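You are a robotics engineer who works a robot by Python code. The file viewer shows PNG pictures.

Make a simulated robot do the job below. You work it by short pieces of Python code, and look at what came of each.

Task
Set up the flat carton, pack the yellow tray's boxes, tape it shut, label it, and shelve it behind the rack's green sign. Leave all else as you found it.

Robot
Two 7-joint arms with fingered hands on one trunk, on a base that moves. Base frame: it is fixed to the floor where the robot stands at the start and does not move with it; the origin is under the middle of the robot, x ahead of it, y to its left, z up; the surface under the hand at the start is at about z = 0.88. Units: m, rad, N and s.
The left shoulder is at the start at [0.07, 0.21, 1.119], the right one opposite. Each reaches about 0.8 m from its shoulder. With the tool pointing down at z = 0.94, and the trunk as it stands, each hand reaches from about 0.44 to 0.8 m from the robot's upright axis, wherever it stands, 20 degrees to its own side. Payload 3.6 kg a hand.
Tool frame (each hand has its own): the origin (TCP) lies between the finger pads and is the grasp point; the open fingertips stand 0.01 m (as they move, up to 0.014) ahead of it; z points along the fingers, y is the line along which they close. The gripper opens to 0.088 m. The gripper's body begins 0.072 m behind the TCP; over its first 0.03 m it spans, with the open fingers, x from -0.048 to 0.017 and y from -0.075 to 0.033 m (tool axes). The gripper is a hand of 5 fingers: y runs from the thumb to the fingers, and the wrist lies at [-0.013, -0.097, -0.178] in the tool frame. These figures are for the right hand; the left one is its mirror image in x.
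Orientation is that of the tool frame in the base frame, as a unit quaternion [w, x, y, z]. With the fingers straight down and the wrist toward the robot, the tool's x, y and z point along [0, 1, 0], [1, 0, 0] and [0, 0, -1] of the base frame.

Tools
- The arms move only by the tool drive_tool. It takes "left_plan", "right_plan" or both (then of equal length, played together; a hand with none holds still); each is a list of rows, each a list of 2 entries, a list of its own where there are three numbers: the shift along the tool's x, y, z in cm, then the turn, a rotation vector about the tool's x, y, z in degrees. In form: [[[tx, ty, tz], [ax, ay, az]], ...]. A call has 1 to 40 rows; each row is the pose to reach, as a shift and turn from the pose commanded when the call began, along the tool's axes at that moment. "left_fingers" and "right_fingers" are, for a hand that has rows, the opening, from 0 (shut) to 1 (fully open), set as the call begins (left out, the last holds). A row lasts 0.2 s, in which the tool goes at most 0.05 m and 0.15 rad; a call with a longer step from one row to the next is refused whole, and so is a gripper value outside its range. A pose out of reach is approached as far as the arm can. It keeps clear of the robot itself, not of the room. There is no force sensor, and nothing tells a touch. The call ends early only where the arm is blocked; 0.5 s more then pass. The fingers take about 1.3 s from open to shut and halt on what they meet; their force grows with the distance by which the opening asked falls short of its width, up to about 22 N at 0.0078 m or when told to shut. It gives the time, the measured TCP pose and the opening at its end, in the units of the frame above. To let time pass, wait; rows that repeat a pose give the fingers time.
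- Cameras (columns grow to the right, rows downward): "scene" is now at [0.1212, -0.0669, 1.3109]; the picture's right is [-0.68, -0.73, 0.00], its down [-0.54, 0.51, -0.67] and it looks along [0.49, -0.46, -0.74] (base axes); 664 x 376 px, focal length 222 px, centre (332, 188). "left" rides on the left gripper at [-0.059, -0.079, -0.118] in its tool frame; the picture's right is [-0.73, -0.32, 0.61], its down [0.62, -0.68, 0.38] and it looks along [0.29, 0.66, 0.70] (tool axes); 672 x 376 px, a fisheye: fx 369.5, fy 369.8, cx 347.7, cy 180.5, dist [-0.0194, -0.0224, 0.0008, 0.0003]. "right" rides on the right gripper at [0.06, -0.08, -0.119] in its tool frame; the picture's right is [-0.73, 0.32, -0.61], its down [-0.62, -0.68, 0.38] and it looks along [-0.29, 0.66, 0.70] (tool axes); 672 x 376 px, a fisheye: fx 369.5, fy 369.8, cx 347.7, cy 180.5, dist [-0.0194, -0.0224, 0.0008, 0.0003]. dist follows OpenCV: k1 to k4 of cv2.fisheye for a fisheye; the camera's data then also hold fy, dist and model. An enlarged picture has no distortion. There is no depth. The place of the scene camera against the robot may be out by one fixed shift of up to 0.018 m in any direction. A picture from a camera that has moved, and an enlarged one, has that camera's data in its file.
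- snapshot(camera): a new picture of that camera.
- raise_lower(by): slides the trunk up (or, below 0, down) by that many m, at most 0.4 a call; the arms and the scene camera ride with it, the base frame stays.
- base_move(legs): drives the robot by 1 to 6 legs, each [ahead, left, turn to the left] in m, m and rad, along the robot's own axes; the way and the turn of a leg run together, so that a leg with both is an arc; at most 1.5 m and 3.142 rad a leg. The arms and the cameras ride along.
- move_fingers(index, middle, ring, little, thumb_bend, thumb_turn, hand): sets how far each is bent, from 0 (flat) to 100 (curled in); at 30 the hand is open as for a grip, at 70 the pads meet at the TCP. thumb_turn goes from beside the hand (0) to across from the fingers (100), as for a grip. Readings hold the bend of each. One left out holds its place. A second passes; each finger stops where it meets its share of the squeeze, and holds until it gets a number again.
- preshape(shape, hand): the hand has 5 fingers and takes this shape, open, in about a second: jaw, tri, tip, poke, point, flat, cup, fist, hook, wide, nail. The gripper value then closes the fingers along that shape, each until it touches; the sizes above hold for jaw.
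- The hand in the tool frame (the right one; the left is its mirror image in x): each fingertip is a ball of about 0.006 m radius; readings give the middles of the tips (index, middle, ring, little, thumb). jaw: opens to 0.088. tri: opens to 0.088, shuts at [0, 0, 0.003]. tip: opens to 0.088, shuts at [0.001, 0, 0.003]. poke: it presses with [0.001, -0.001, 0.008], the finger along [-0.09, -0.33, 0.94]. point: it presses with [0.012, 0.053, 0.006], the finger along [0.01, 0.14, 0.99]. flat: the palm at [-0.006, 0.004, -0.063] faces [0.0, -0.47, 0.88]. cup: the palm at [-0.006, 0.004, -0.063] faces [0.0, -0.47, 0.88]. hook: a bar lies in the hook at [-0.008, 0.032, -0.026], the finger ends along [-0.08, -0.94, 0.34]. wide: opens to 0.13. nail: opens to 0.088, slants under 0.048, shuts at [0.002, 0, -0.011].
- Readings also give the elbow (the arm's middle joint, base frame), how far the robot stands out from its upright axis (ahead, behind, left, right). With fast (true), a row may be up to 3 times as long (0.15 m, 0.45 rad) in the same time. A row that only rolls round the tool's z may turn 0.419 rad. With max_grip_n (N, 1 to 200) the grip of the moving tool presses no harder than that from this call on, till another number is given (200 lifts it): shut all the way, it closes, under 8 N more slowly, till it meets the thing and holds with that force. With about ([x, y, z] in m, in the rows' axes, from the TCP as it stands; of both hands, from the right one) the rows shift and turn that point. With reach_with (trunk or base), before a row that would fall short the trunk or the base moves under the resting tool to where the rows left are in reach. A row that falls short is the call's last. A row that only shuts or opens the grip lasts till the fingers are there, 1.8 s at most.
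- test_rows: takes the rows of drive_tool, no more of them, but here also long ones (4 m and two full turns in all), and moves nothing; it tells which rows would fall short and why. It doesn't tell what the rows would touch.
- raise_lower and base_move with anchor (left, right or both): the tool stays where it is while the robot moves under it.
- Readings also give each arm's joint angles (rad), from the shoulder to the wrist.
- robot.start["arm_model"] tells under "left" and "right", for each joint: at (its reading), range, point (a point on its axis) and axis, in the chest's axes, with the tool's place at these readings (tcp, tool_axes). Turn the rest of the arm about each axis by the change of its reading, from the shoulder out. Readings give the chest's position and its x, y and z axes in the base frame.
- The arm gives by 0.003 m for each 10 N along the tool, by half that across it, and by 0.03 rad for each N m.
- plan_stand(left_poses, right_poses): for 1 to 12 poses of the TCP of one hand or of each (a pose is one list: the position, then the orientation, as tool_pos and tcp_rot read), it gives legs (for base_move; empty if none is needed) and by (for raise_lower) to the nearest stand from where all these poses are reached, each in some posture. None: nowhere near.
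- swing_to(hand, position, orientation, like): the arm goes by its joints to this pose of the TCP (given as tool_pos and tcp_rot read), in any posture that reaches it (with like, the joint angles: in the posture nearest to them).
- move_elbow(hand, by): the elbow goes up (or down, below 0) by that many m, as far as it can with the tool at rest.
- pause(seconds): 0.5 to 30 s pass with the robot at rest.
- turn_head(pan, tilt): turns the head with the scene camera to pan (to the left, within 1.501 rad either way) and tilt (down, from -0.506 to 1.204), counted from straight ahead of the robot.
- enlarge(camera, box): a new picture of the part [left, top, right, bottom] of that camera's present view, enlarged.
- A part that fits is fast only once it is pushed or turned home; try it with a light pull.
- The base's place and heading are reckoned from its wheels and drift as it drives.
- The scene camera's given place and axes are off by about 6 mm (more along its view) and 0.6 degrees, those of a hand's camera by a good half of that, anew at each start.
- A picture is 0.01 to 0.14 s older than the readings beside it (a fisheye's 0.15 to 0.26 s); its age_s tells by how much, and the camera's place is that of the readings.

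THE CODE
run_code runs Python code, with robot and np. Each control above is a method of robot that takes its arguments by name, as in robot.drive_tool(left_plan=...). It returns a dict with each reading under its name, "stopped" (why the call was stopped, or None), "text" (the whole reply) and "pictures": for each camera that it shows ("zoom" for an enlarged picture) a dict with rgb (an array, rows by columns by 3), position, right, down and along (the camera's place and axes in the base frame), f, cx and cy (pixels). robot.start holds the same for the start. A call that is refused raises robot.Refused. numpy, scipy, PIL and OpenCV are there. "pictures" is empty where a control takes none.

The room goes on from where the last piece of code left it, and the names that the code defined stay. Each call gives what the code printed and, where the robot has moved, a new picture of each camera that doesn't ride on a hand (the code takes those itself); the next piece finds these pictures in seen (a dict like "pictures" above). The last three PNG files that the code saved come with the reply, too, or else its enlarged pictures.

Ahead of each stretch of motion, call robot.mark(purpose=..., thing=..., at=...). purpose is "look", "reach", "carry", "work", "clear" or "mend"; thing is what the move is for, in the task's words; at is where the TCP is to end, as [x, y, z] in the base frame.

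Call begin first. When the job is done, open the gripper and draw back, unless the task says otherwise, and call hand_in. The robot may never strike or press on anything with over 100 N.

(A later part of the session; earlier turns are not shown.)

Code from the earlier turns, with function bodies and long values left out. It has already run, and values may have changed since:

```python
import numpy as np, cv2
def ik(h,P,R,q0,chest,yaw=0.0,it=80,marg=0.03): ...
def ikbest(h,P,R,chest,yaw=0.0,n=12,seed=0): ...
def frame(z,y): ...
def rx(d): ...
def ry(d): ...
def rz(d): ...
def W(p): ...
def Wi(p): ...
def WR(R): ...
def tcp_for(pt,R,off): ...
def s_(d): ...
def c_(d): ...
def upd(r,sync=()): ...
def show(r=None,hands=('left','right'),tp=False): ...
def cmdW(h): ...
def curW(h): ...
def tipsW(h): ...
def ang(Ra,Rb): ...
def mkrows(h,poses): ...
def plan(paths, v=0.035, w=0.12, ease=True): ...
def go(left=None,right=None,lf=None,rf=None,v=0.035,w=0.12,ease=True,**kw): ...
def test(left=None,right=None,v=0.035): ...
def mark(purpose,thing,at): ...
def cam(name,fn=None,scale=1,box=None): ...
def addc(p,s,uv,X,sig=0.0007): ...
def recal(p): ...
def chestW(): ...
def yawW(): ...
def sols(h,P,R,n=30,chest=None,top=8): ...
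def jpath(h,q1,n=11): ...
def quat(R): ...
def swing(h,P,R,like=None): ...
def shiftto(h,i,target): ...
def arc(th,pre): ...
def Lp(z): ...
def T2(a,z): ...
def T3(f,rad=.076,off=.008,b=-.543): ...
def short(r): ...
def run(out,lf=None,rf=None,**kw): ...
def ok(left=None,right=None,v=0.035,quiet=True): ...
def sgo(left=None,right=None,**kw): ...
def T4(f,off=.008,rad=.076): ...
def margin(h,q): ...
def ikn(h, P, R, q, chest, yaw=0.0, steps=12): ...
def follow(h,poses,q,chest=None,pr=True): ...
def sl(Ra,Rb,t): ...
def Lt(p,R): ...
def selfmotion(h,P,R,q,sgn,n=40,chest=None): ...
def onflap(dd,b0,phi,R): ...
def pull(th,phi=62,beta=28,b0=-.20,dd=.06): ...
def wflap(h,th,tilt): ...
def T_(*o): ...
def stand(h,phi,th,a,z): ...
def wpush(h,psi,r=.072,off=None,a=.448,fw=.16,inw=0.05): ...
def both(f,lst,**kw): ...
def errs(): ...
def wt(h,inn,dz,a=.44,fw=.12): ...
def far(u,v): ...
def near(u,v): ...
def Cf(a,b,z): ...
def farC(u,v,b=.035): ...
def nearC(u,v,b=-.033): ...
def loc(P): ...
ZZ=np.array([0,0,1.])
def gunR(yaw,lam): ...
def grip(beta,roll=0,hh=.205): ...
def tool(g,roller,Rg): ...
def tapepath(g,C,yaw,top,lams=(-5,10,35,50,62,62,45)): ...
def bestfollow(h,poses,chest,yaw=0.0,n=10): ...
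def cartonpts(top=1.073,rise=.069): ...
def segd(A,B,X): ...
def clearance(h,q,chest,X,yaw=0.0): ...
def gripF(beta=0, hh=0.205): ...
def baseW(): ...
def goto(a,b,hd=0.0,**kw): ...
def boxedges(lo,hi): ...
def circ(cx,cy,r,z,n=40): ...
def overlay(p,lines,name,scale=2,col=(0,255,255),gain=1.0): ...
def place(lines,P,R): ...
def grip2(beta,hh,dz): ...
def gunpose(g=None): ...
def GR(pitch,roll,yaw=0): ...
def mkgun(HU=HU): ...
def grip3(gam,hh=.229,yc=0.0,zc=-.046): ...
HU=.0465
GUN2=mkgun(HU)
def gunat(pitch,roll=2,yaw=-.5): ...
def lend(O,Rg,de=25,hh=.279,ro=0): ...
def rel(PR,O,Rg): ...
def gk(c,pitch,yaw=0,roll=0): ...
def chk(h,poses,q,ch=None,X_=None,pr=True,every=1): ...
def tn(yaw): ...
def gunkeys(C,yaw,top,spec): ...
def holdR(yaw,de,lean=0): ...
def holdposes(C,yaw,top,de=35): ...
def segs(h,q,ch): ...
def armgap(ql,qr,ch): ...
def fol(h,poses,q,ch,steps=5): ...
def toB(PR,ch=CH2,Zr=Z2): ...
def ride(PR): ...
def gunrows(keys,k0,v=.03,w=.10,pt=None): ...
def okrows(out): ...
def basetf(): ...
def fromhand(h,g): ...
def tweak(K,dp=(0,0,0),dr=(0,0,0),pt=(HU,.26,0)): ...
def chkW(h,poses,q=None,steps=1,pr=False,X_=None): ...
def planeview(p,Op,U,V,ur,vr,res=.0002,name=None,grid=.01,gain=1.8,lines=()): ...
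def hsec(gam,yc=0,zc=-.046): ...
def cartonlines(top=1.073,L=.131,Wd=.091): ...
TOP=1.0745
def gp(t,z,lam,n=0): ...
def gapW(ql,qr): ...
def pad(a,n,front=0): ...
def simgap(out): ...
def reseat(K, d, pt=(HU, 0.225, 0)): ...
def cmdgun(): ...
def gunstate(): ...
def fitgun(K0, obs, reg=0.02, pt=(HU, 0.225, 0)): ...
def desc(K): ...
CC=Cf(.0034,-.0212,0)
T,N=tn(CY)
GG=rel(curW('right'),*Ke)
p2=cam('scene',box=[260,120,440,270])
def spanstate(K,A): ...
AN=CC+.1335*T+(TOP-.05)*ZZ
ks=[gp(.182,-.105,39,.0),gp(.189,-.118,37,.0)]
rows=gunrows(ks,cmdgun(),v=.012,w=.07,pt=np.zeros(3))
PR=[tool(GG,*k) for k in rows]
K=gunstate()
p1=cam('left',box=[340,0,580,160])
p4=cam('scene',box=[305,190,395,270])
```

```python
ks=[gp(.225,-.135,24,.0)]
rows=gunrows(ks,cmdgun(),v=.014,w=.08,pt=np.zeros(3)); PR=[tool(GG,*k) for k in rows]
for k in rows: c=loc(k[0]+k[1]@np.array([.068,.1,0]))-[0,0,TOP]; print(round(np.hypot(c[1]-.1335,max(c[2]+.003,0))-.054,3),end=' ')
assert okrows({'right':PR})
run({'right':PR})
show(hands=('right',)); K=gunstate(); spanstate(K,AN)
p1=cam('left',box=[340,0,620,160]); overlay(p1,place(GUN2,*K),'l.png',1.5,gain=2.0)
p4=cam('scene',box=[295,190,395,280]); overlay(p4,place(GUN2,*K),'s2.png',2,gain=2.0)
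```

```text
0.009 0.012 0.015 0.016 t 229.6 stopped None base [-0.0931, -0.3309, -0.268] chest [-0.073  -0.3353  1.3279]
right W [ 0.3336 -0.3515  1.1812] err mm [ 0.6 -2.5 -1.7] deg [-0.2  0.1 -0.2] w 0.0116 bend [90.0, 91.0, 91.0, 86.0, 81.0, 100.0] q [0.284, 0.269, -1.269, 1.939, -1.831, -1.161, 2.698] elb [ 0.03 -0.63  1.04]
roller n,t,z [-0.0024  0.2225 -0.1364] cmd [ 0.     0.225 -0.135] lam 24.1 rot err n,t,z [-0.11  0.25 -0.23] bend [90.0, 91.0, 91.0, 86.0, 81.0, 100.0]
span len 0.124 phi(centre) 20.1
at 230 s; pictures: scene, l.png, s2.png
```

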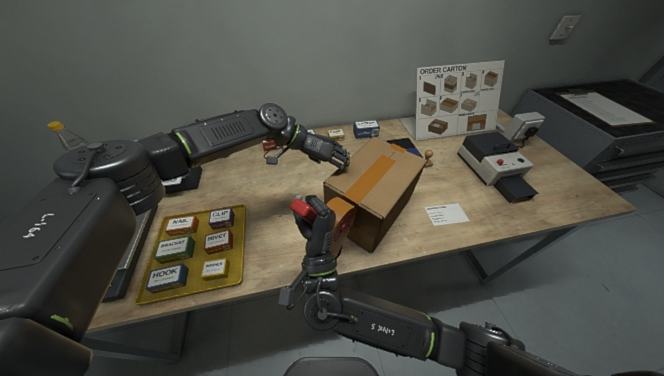

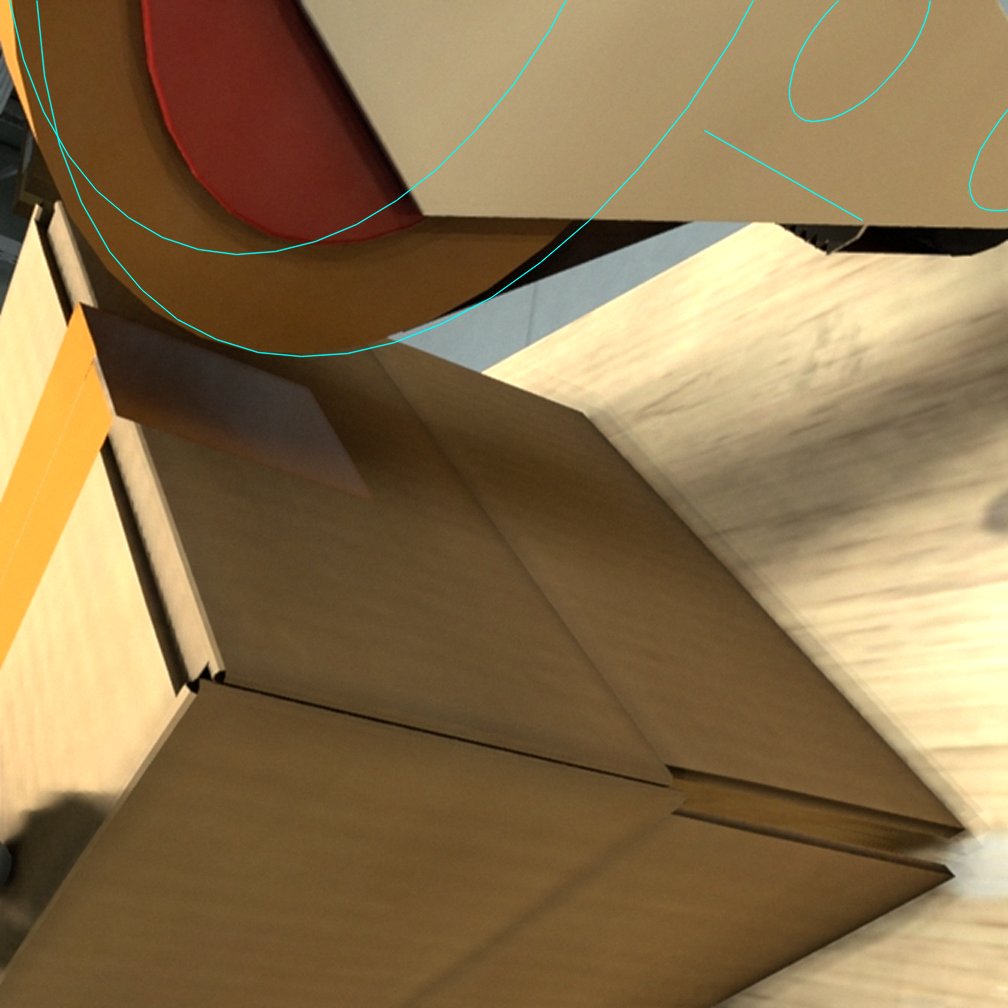

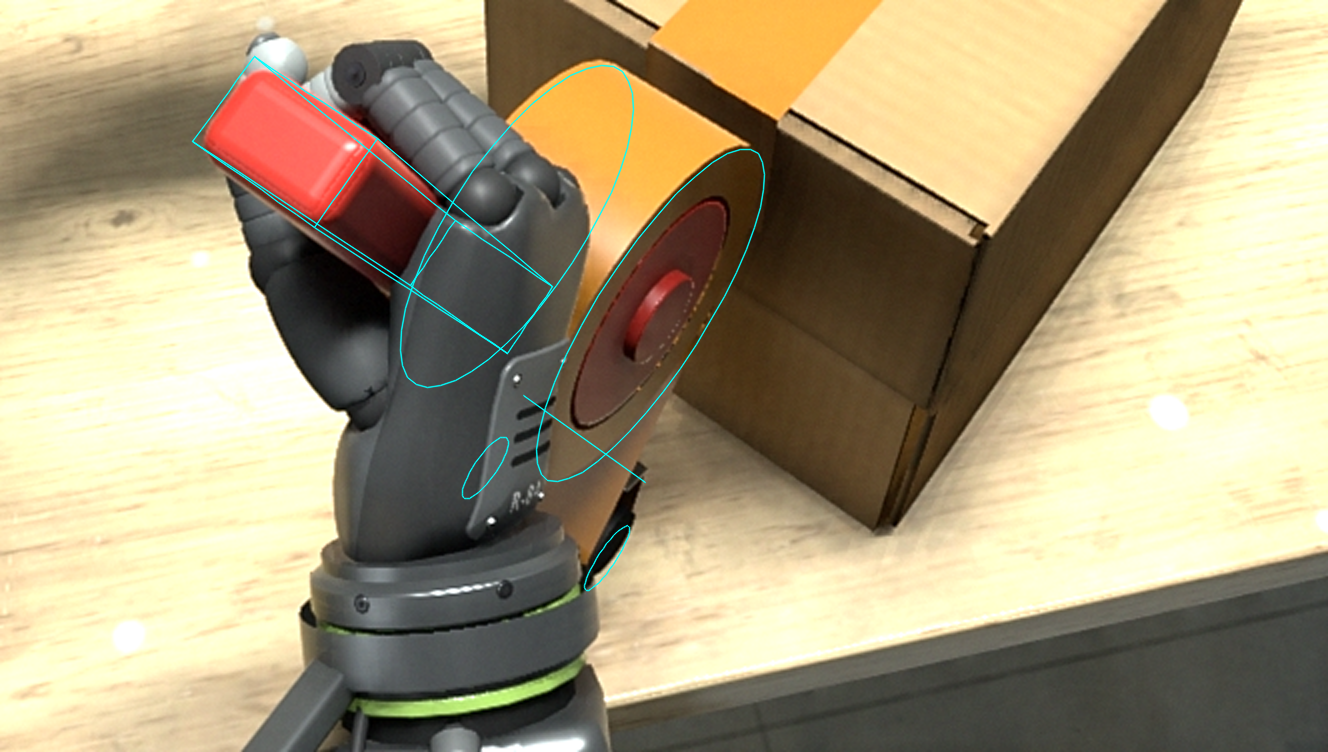

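```python
ks=[gp(.225,-.06,22),gp(.19,.035,17),gp(.05,.065,6),gp(-.12,.06,-8),gp(-.168,.035,-14)]
rows=gunrows(ks,cmdgun(),v=.034,w=.10,pt=np.zeros(3)); PR=[tool(GG,*k) for k in rows]
ext=[tool(GG,*gp(-.165,-.04,-16))]
print(len(PR),chkW('right',PR[::2]+ext,pr=True)[:2]); print(simgap({'left':[cmdW('left')]*len(PR[::2]),'right':PR[::2]}))
assert okrows({'right':PR+ext})
mark('carry','tape gun',PR[-1][0]); run({'right':PR})
show(hands=('right',)); K=gunstate()
p2=cam('scene',box=[330,20,520,200]); overlay(p2,place(GUN2,*K)+cartonlines(),'s.png',2,gain=1.3)
p4=cam('scene',box=[375,95,445,165]); overlay(p4,place(GUN2,*K),'s2.png',2,gain=1.3)
pl_=cam('left'); overlay(pl_,place(GUN2,*K),'l.png',2,gain=1.4)
```

```text
r [ 0.23  0.24 -1.19  1.99 -1.83 -1.07  2.67] 0.33 elb [ 0.02 -0.62  1.03] [0.238, 0.158, 0.126, 0.24]
   r [ 0.18  0.14 -1.04  2.16 -1.67 -0.87  2.42] 0.35 elb [ 0.02 -0.58  1.03] [0.236, 0.165, 0.167, 0.265]
   r [ 0.32  0.06 -0.91  2.28 -1.27 -0.87  2.08] 0.23 elb [ 0.06 -0.57  1.04] [0.189, 0.15, 0.2, 0.291]
   r [ 0.43  0.07 -0.73  2.27 -0.96 -0.87  1.98] 0.24 elb [ 0.09 -0.59  1.06] [0.159, 0.124, 0.194, 0.287]
   r [ 0.56  0.16 -0.52  2.13 -0.67 -0.82  2.01] 0.38 elb [ 0.12 -0.63  1.08] [0.143, 0.104, 0.181, 0.279]
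   r [ 0.67  0.24 -0.4   1.91 -0.48 -0.72  2.06] 0.6 elb [ 0.14 -0.66  1.11] [0.145, 0.112, 0.186, 0.284]
   r [ 0.81  0.3  -0.35  1.62 -0.32 -0.59  2.1 ] 0.7 elb [ 0.16 -0.68  1.14] [0.152, 0.128, 0.191, 0.289]
   r [ 0.99  0.33 -0.37  1.23 -0.18 -0.41  2.11] 0.73 elb [ 0.19 -0.7   1.19] [0.163, 0.146, 0.193, 0.29]
   r [ 1.16  0.29 -0.4   0.76 -0.01 -0.18  2.01] 0.69 elb [ 0.21 -0.69  1.24] [0.171, 0.151, 0.172, 0.268]
   r [ 1.1   0.21 -0.26  0.58 -0.06 -0.    1.92] 0.55 elb [ 0.21 -0.67  1.22] [0.148, 0.088, 0.098, 0.195]
17 (0.23, 0.088)
[0.131, 0.124, 0.143, 0.161, 0.17, 0.174, 0.188, 0.221, 0.239]
t 233.7 stopped None base [-0.0931, -0.3309, -0.268] chest [-0.0705 -0.3374  1.3269]
right W [ 0.6903 -0.7688  1.3282] err mm [-0.7 -0.1  1.3] deg [-0.8 -0.2 -0.1] w 0.0119 bend [90.0, 91.0, 91.0, 86.0, 81.0, 100.0] q [1.164, 0.346, -0.513, 0.819, -0.159, -0.218, 2.265] elb [ 0.21 -0.71  1.23]
roller n,t,z [-0.0015 -0.1704  0.0351] cmd [ 0.    -0.168  0.035] lam -13.2 rot err n,t,z [-0.75  0.32 -0.14] bend [90.0, 91.0, 91.0, 86.0, 81.0, 100.0]
at 234 s; pictures: scene, s.png, s2.png, l.png
```

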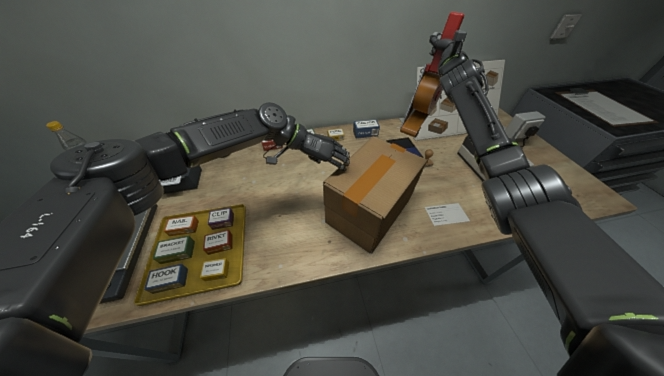

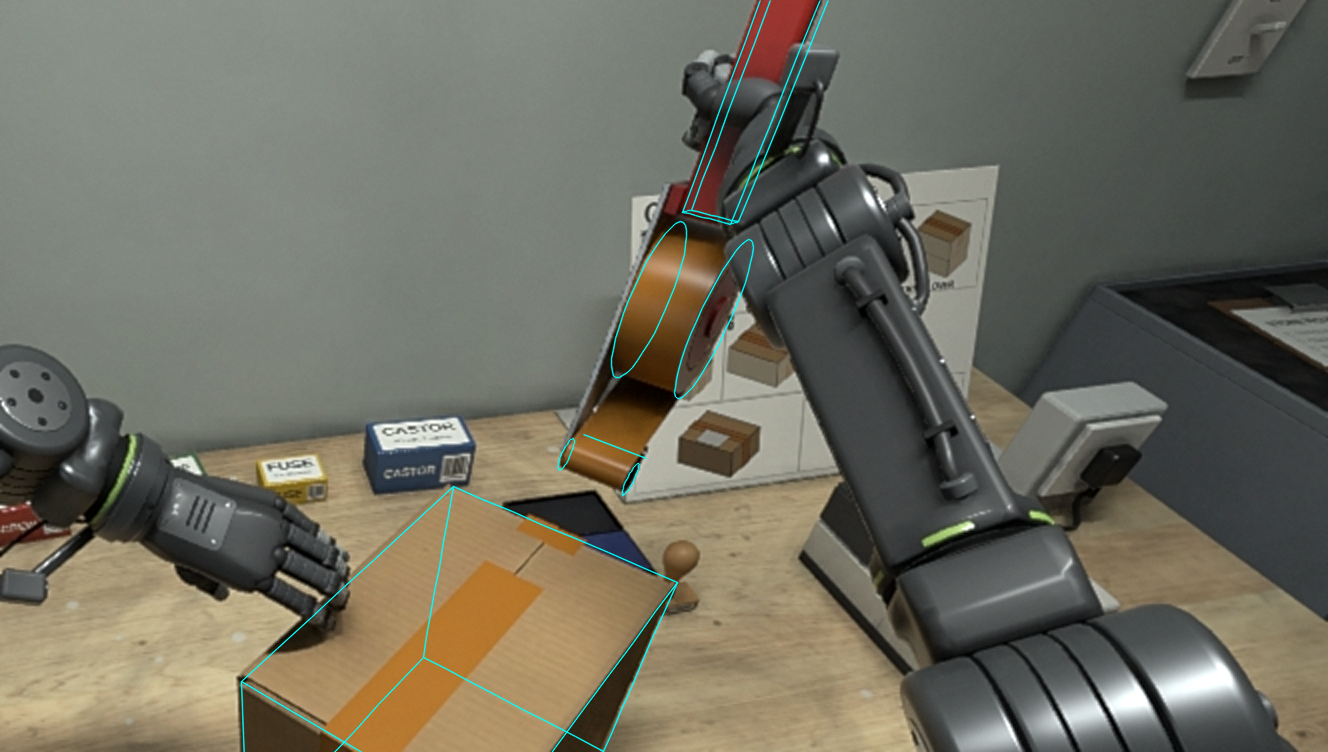

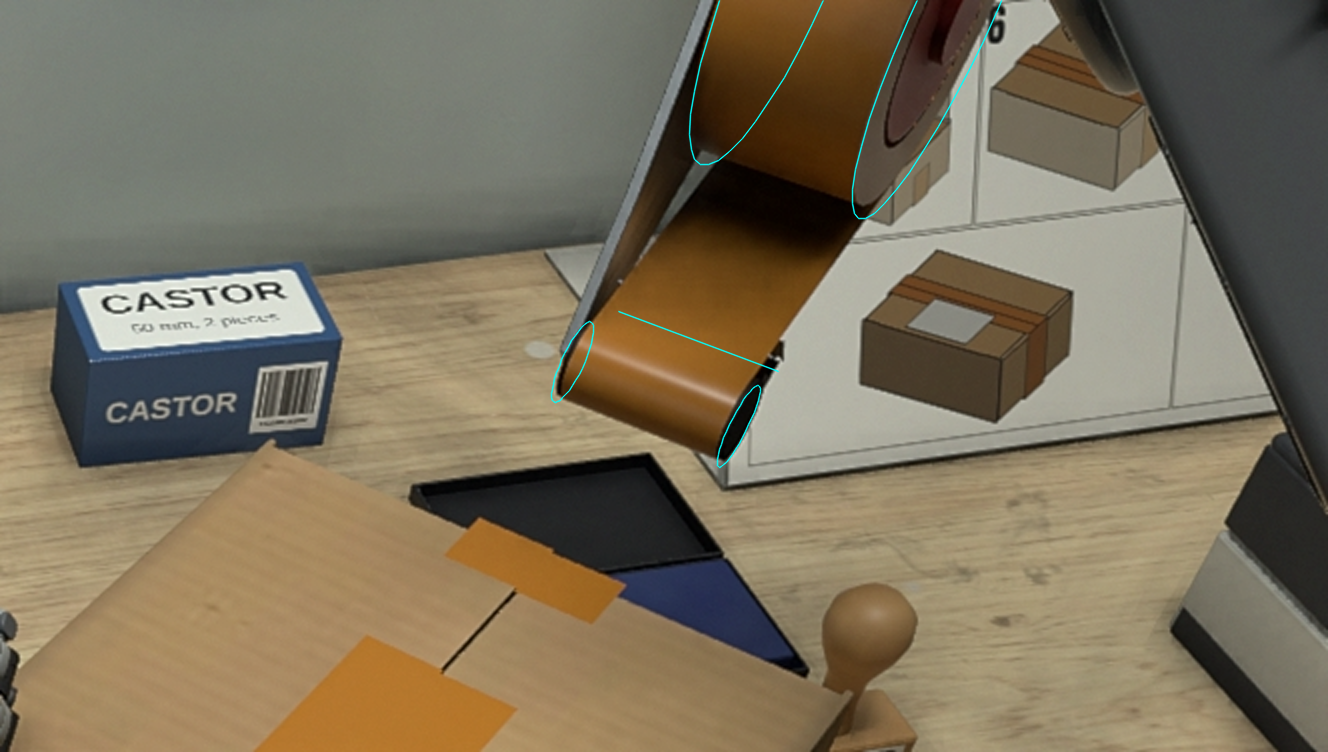

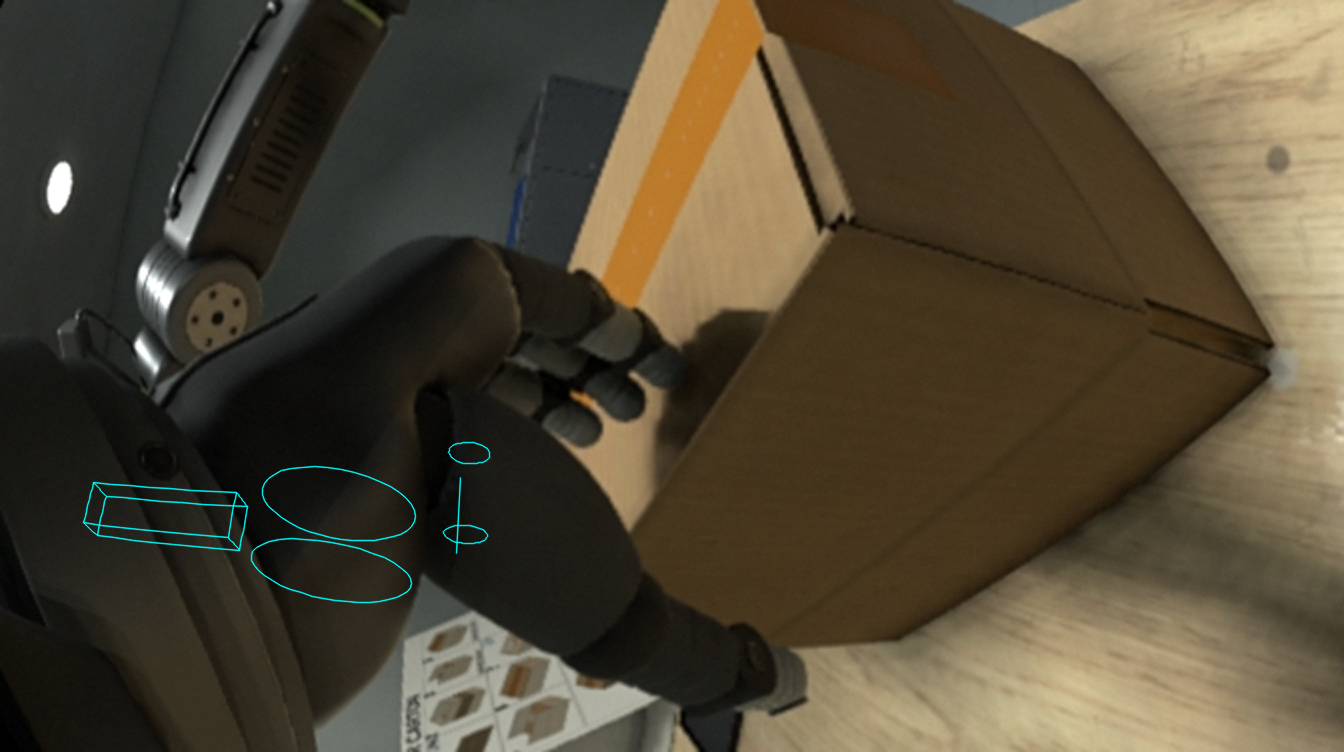

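```python
ks=[gp(-.163,-.005,-14),gp(-.152,-.038,-14),gp(-.120,-.044,-13)]
rows=gunrows(ks,cmdgun(),v=.012,w=.06,pt=np.zeros(3)); PR=[tool(GG,*k) for k in rows]
assert okrows({'right':PR})
mark('work','tape',PR[-1][0]); run({'right':PR})
show(); K=gunstate()
p2=cam('scene',box=[330,20,520,200]); overlay(p2,place(GUN2,*K)+cartonlines(),'s.png',2,gain=1.3)
p4=cam('scene',box=[375,95,445,165]); overlay(p4,place(GUN2,*K),'s2.png',2,gain=1.3)
pr_=cam('right'); overlay(pr_,place(GUN2,*K),'r.png',2,gain=1.4)
```

```text
t 237.2 stopped None base [-0.0931, -0.3309, -0.268] chest [-0.0705 -0.3374  1.3273]
left W [ 0.5172 -0.4591  1.077 ] err mm [1.6 0.9 5.5] deg [-1.2  1.2 -0.1] w 0.072 bend [37.0, 37.0, 37.0, 37.0, 38.0, 98.0] q [1.395, 0.44, -1.621, 1.154, 2.368, -0.859, -1.881] elb [ 0.34 -0.1   1.27]
right W [ 0.657  -0.7309  1.2484] err mm [-0.4 -1.6 -1.5] deg [-0.3 -0.1  0.3] w 0.011 bend [90.0, 91.0, 92.0, 86.0, 91.0, 100.0] q [0.843, 0.262, -0.278, 1.101, -0.365, -0.232, 2.232] elb [ 0.17 -0.68  1.15]
roller n,t,z [-0.0023 -0.1225 -0.0461] cmd [-0.    -0.12  -0.044] lam -12.7 rot err n,t,z [-0.35  0.11  0.29] bend [90.0, 91.0, 92.0, 86.0, 91.0, 100.0]
at 237 s; pictures: scene, s.png, s2.png, r.png
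```

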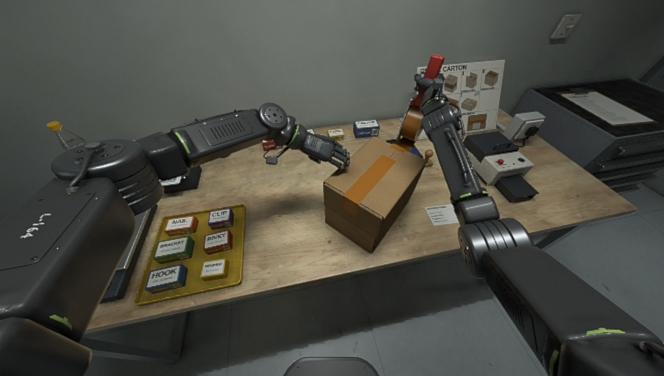

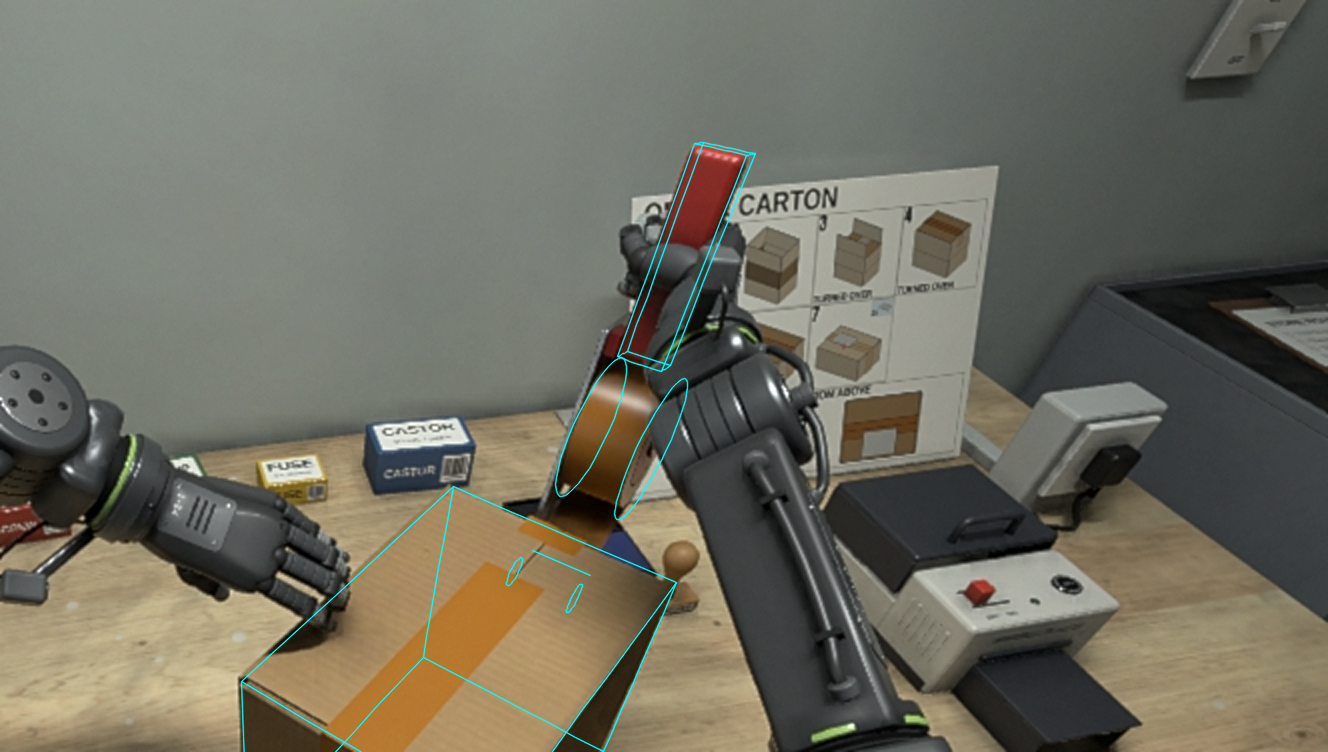

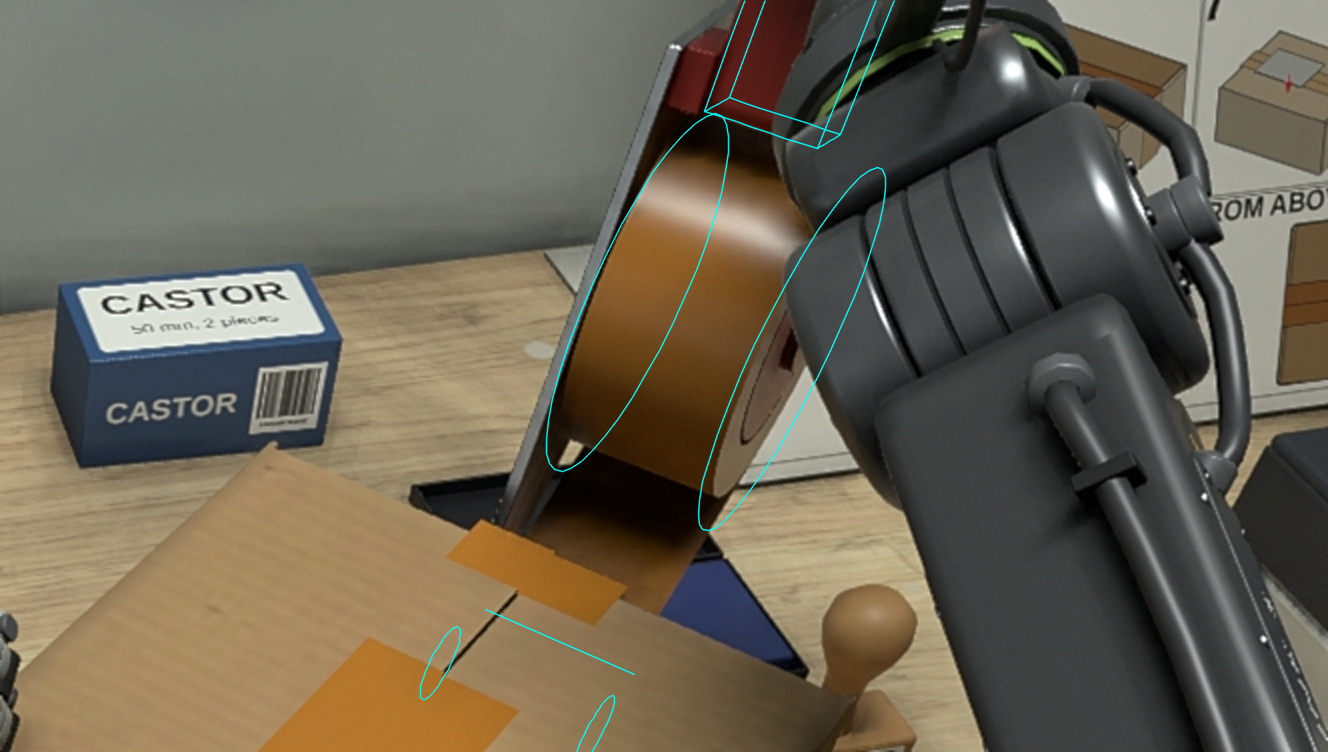

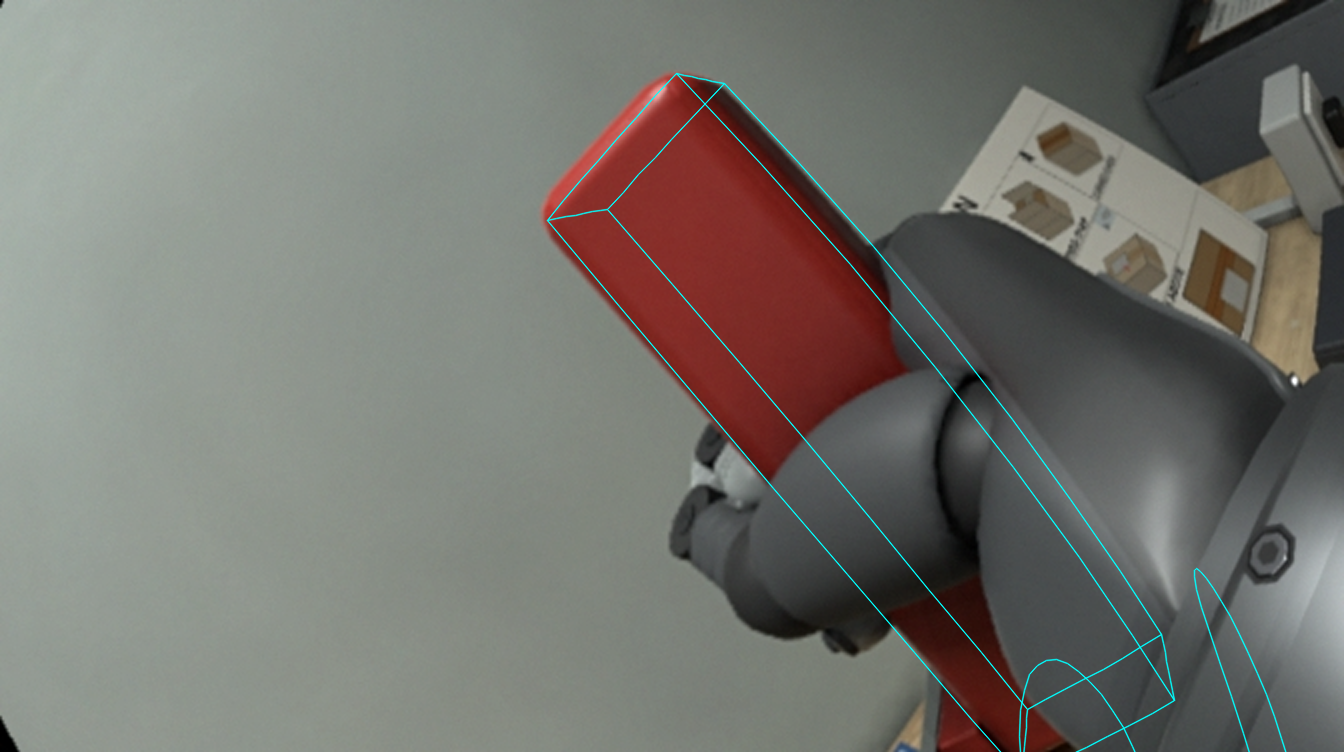

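```python
K0=cmdgun(); rows=[tweak(K0,(-.003*f,0,0),(0,0,-11*f)) for f in (.2,.45,.7,.9,1)]; PR=[tool(GG,*k) for k in rows]
assert okrows({'right':PR}); run({'right':PR})
show(); K=gunstate()
p2=cam('scene',box=[330,20,520,200]); overlay(p2,place(GUN2,*K)+cartonlines(),'s.png',2,gain=1.3)
pr_=cam('right'); overlay(pr_,place(GUN2,*K),'r.png',2,gain=1.4)
```

```text
t 238.9 stopped None base [-0.0931, -0.3309, -0.268] chest [-0.0704 -0.3382  1.3266]
left W [ 0.5174 -0.4592  1.0772] err mm [1.8 0.8 5.7] deg [-1.2  1.2 -0.2] w 0.073 bend [37.0, 37.0, 37.0, 37.0, 38.0, 98.0] q [1.396, 0.442, -1.62, 1.155, 2.368, -0.86, -1.883] elb [ 0.34 -0.1   1.27]
right W [ 0.6534 -0.7258  1.2492] err mm [ 0.9 -2.3  0. ] deg [-1.7 -1.   0.4] w 0.0113 bend [91.0, 92.0, 92.0, 85.0, 99.0, 100.0] q [0.867, 0.351, -0.414, 1.203, -0.131, -0.45, 2.244] elb [ 0.17 -0.7   1.16]
roller n,t,z [-0.0032 -0.082  -0.0238] cmd [ 0.     -0.0726 -0.0191] lam -22.1 rot err n,t,z [-1.94  0.37  0.44] bend [91.0, 92.0, 92.0, 85.0, 99.0, 100.0]
at 239 s; pictures: scene, s.png, r.png
```

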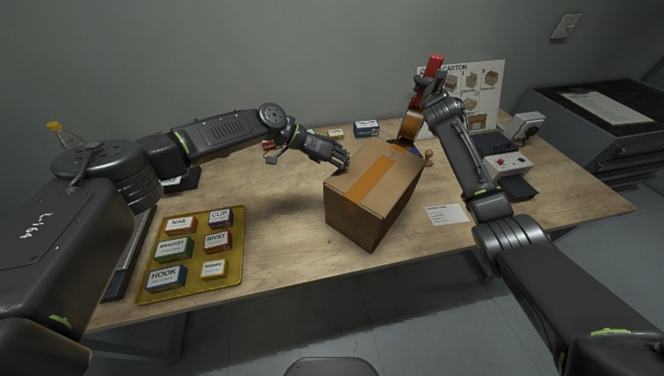

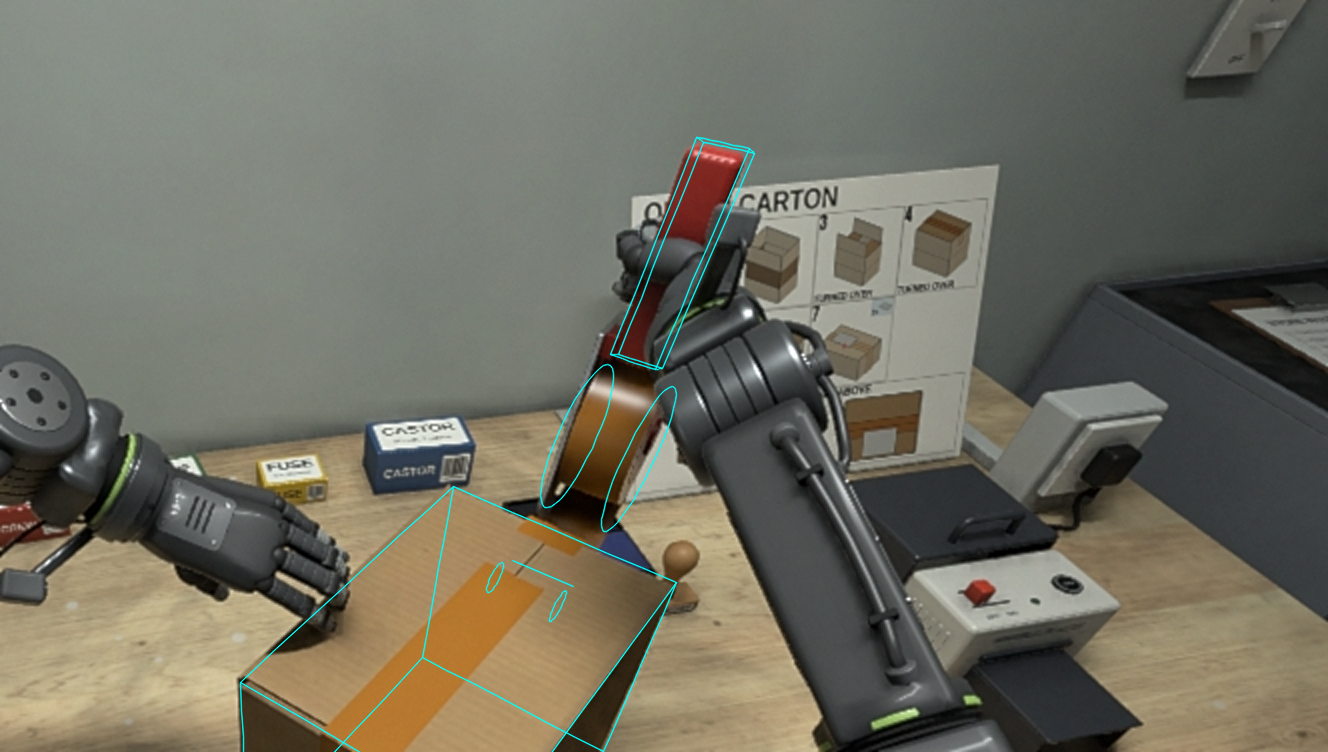

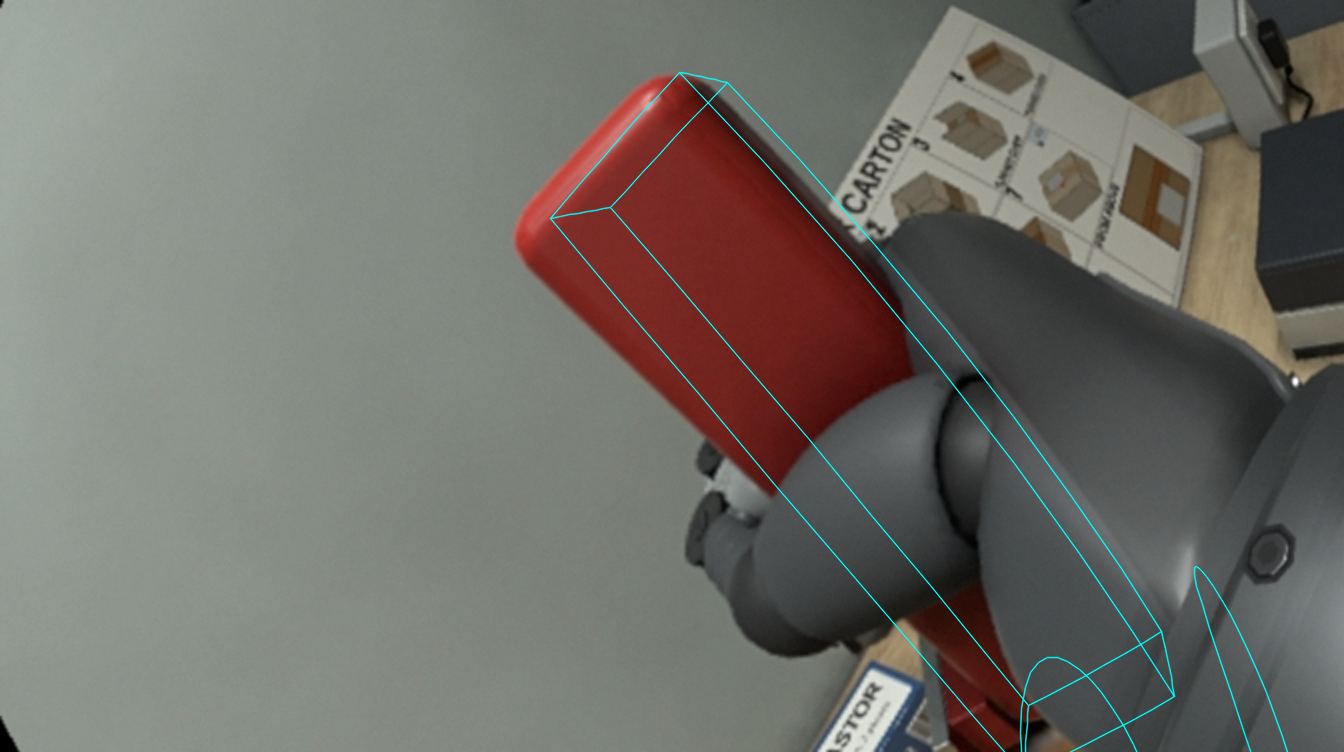

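```python
from scipy.optimize import brentq
a=brentq(lambda a:loc(tweak(K,(0,0,0),(0,0,a),(HU,.235,0))[0])[1]+.1425,0,30); Kf=tweak(K,(0,0,0),(0,0,a),(HU,.235,0)); print(a); desc(Kf)
p4=cam('scene',box=[375,40,475,165]); overlay(p4,place(GUN2,*Kf),'s2.png',2,gain=1.3); overlay(pr_,place(GUN2,*Kf),'r.png',2,gain=1.4)
```

```text
16.04929094819137
roller n,t,z [-0.0029 -0.1425 -0.0523] lam -6.0 side n,t,z [-1.    -0.008  0.007]
at 239 s; pictures: s2.png, r.png
```

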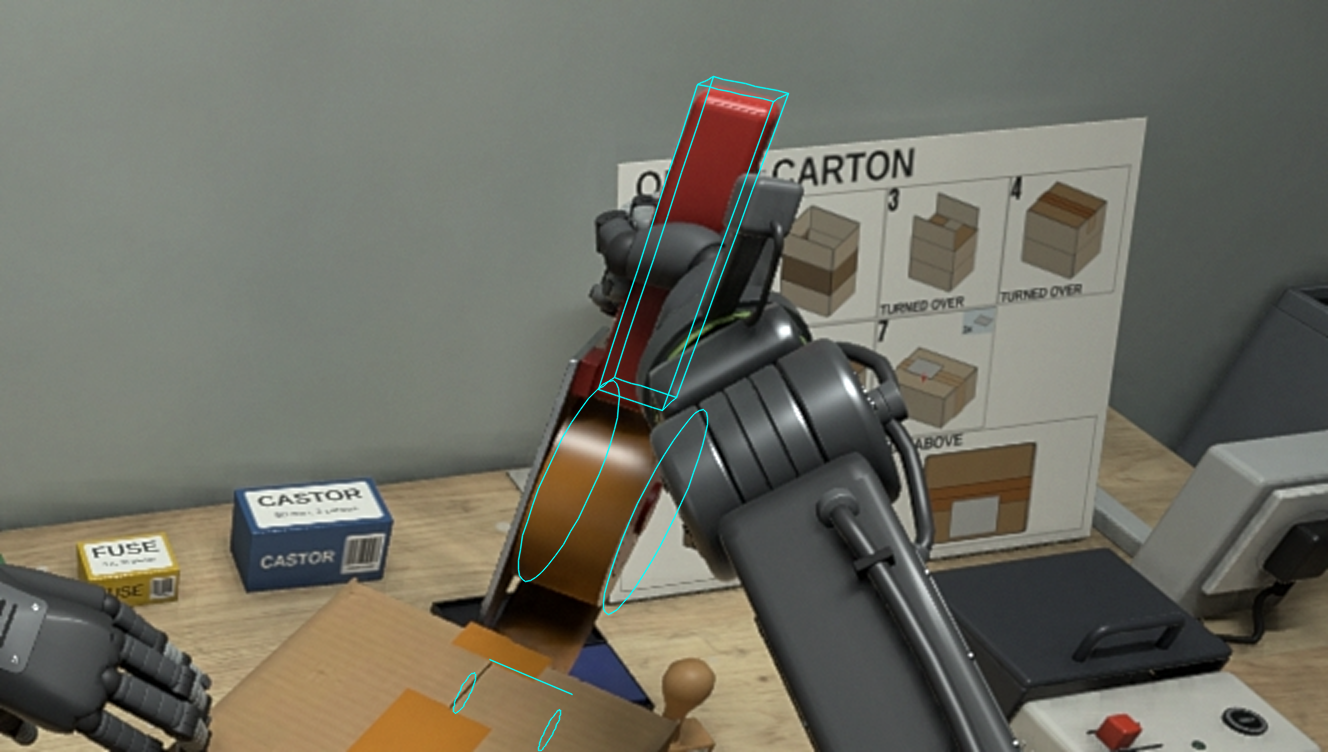

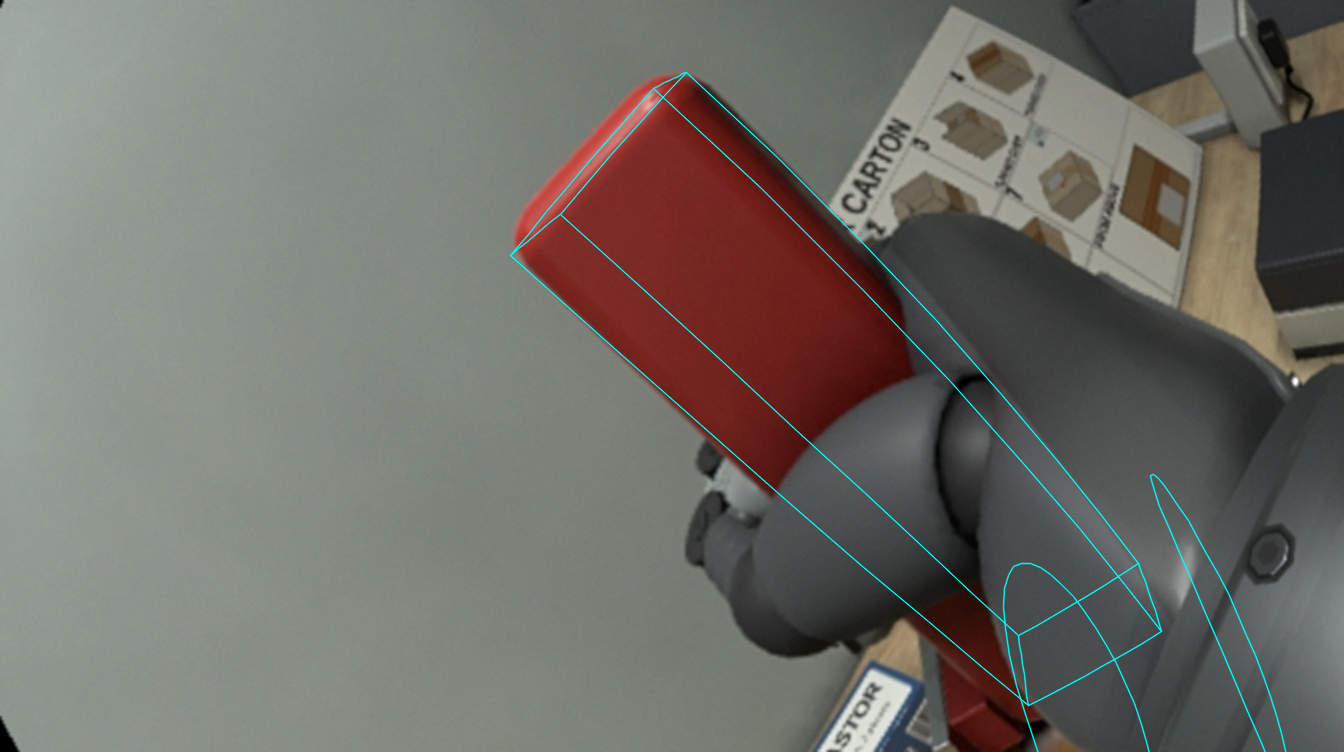

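```python
GG=rel(curW('right'),*Kf); C0=cmdgun(); c=loc(C0[0])-[0,0,TOP]; print(c); t0_=c[1]+.0015
ks=[gp(t0_,-.04,-7),gp(t0_,-.005,-5),gp(t0_+.003,.005,-2),gp(-.115,.007,4),gp(-.085,.0065,14),gp(-.052,.0065,20)]
rows=gunrows(ks,C0,v=.009,w=.06,pt=np.zeros(3)); PR=[tool(GG,*k) for k in rows]
assert okrows({'right':PR}); run({'right':PR})
show(); K=gunstate()
p2=cam('scene',box=[330,60,490,220]); overlay(p2,place(GUN2,*K)+cartonlines(),'s.png',2,gain=1.3)
p1=cam('left',box=[220,90,380,250]); overlay(p1,place(GUN2,*K),'l.png',1.5,gain=2.0)
```

```text
[-0.     -0.1321 -0.0496]
t 242.7 stopped None base [-0.0931, -0.3309, -0.268] chest [-0.0739 -0.335   1.3291]
left W [ 0.517  -0.4589  1.0771] err mm [1.4 1.1 5.6] deg [-1.1  1.  -0.1] w 0.0723 bend [37.0, 37.0, 37.0, 37.0, 38.0, 98.0] q [1.391, 0.433, -1.62, 1.141, 2.368, -0.857, -1.887] elb [ 0.34 -0.1   1.27]
right W [ 0.5233 -0.5739  1.3267] err mm [-1.8  0.3  3.7] deg [-0.9  0.3  0.1] w 0.0111 bend [91.0, 92.0, 92.0, 85.0, 100.0, 100.0] q [0.548, 0.272, -0.449, 1.913, -0.682, -0.639, 2.238] elb [ 0.11 -0.66  1.09]
roller n,t,z [-0.0045 -0.0528  0.0111] cmd [ 0.     -0.052   0.0065] lam 20.5 rot err n,t,z [-0.52  0.81  0.08] bend [91.0, 92.0, 92.0, 85.0, 100.0, 100.0]
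at 243 s; pictures: scene, s.png, l.png
```

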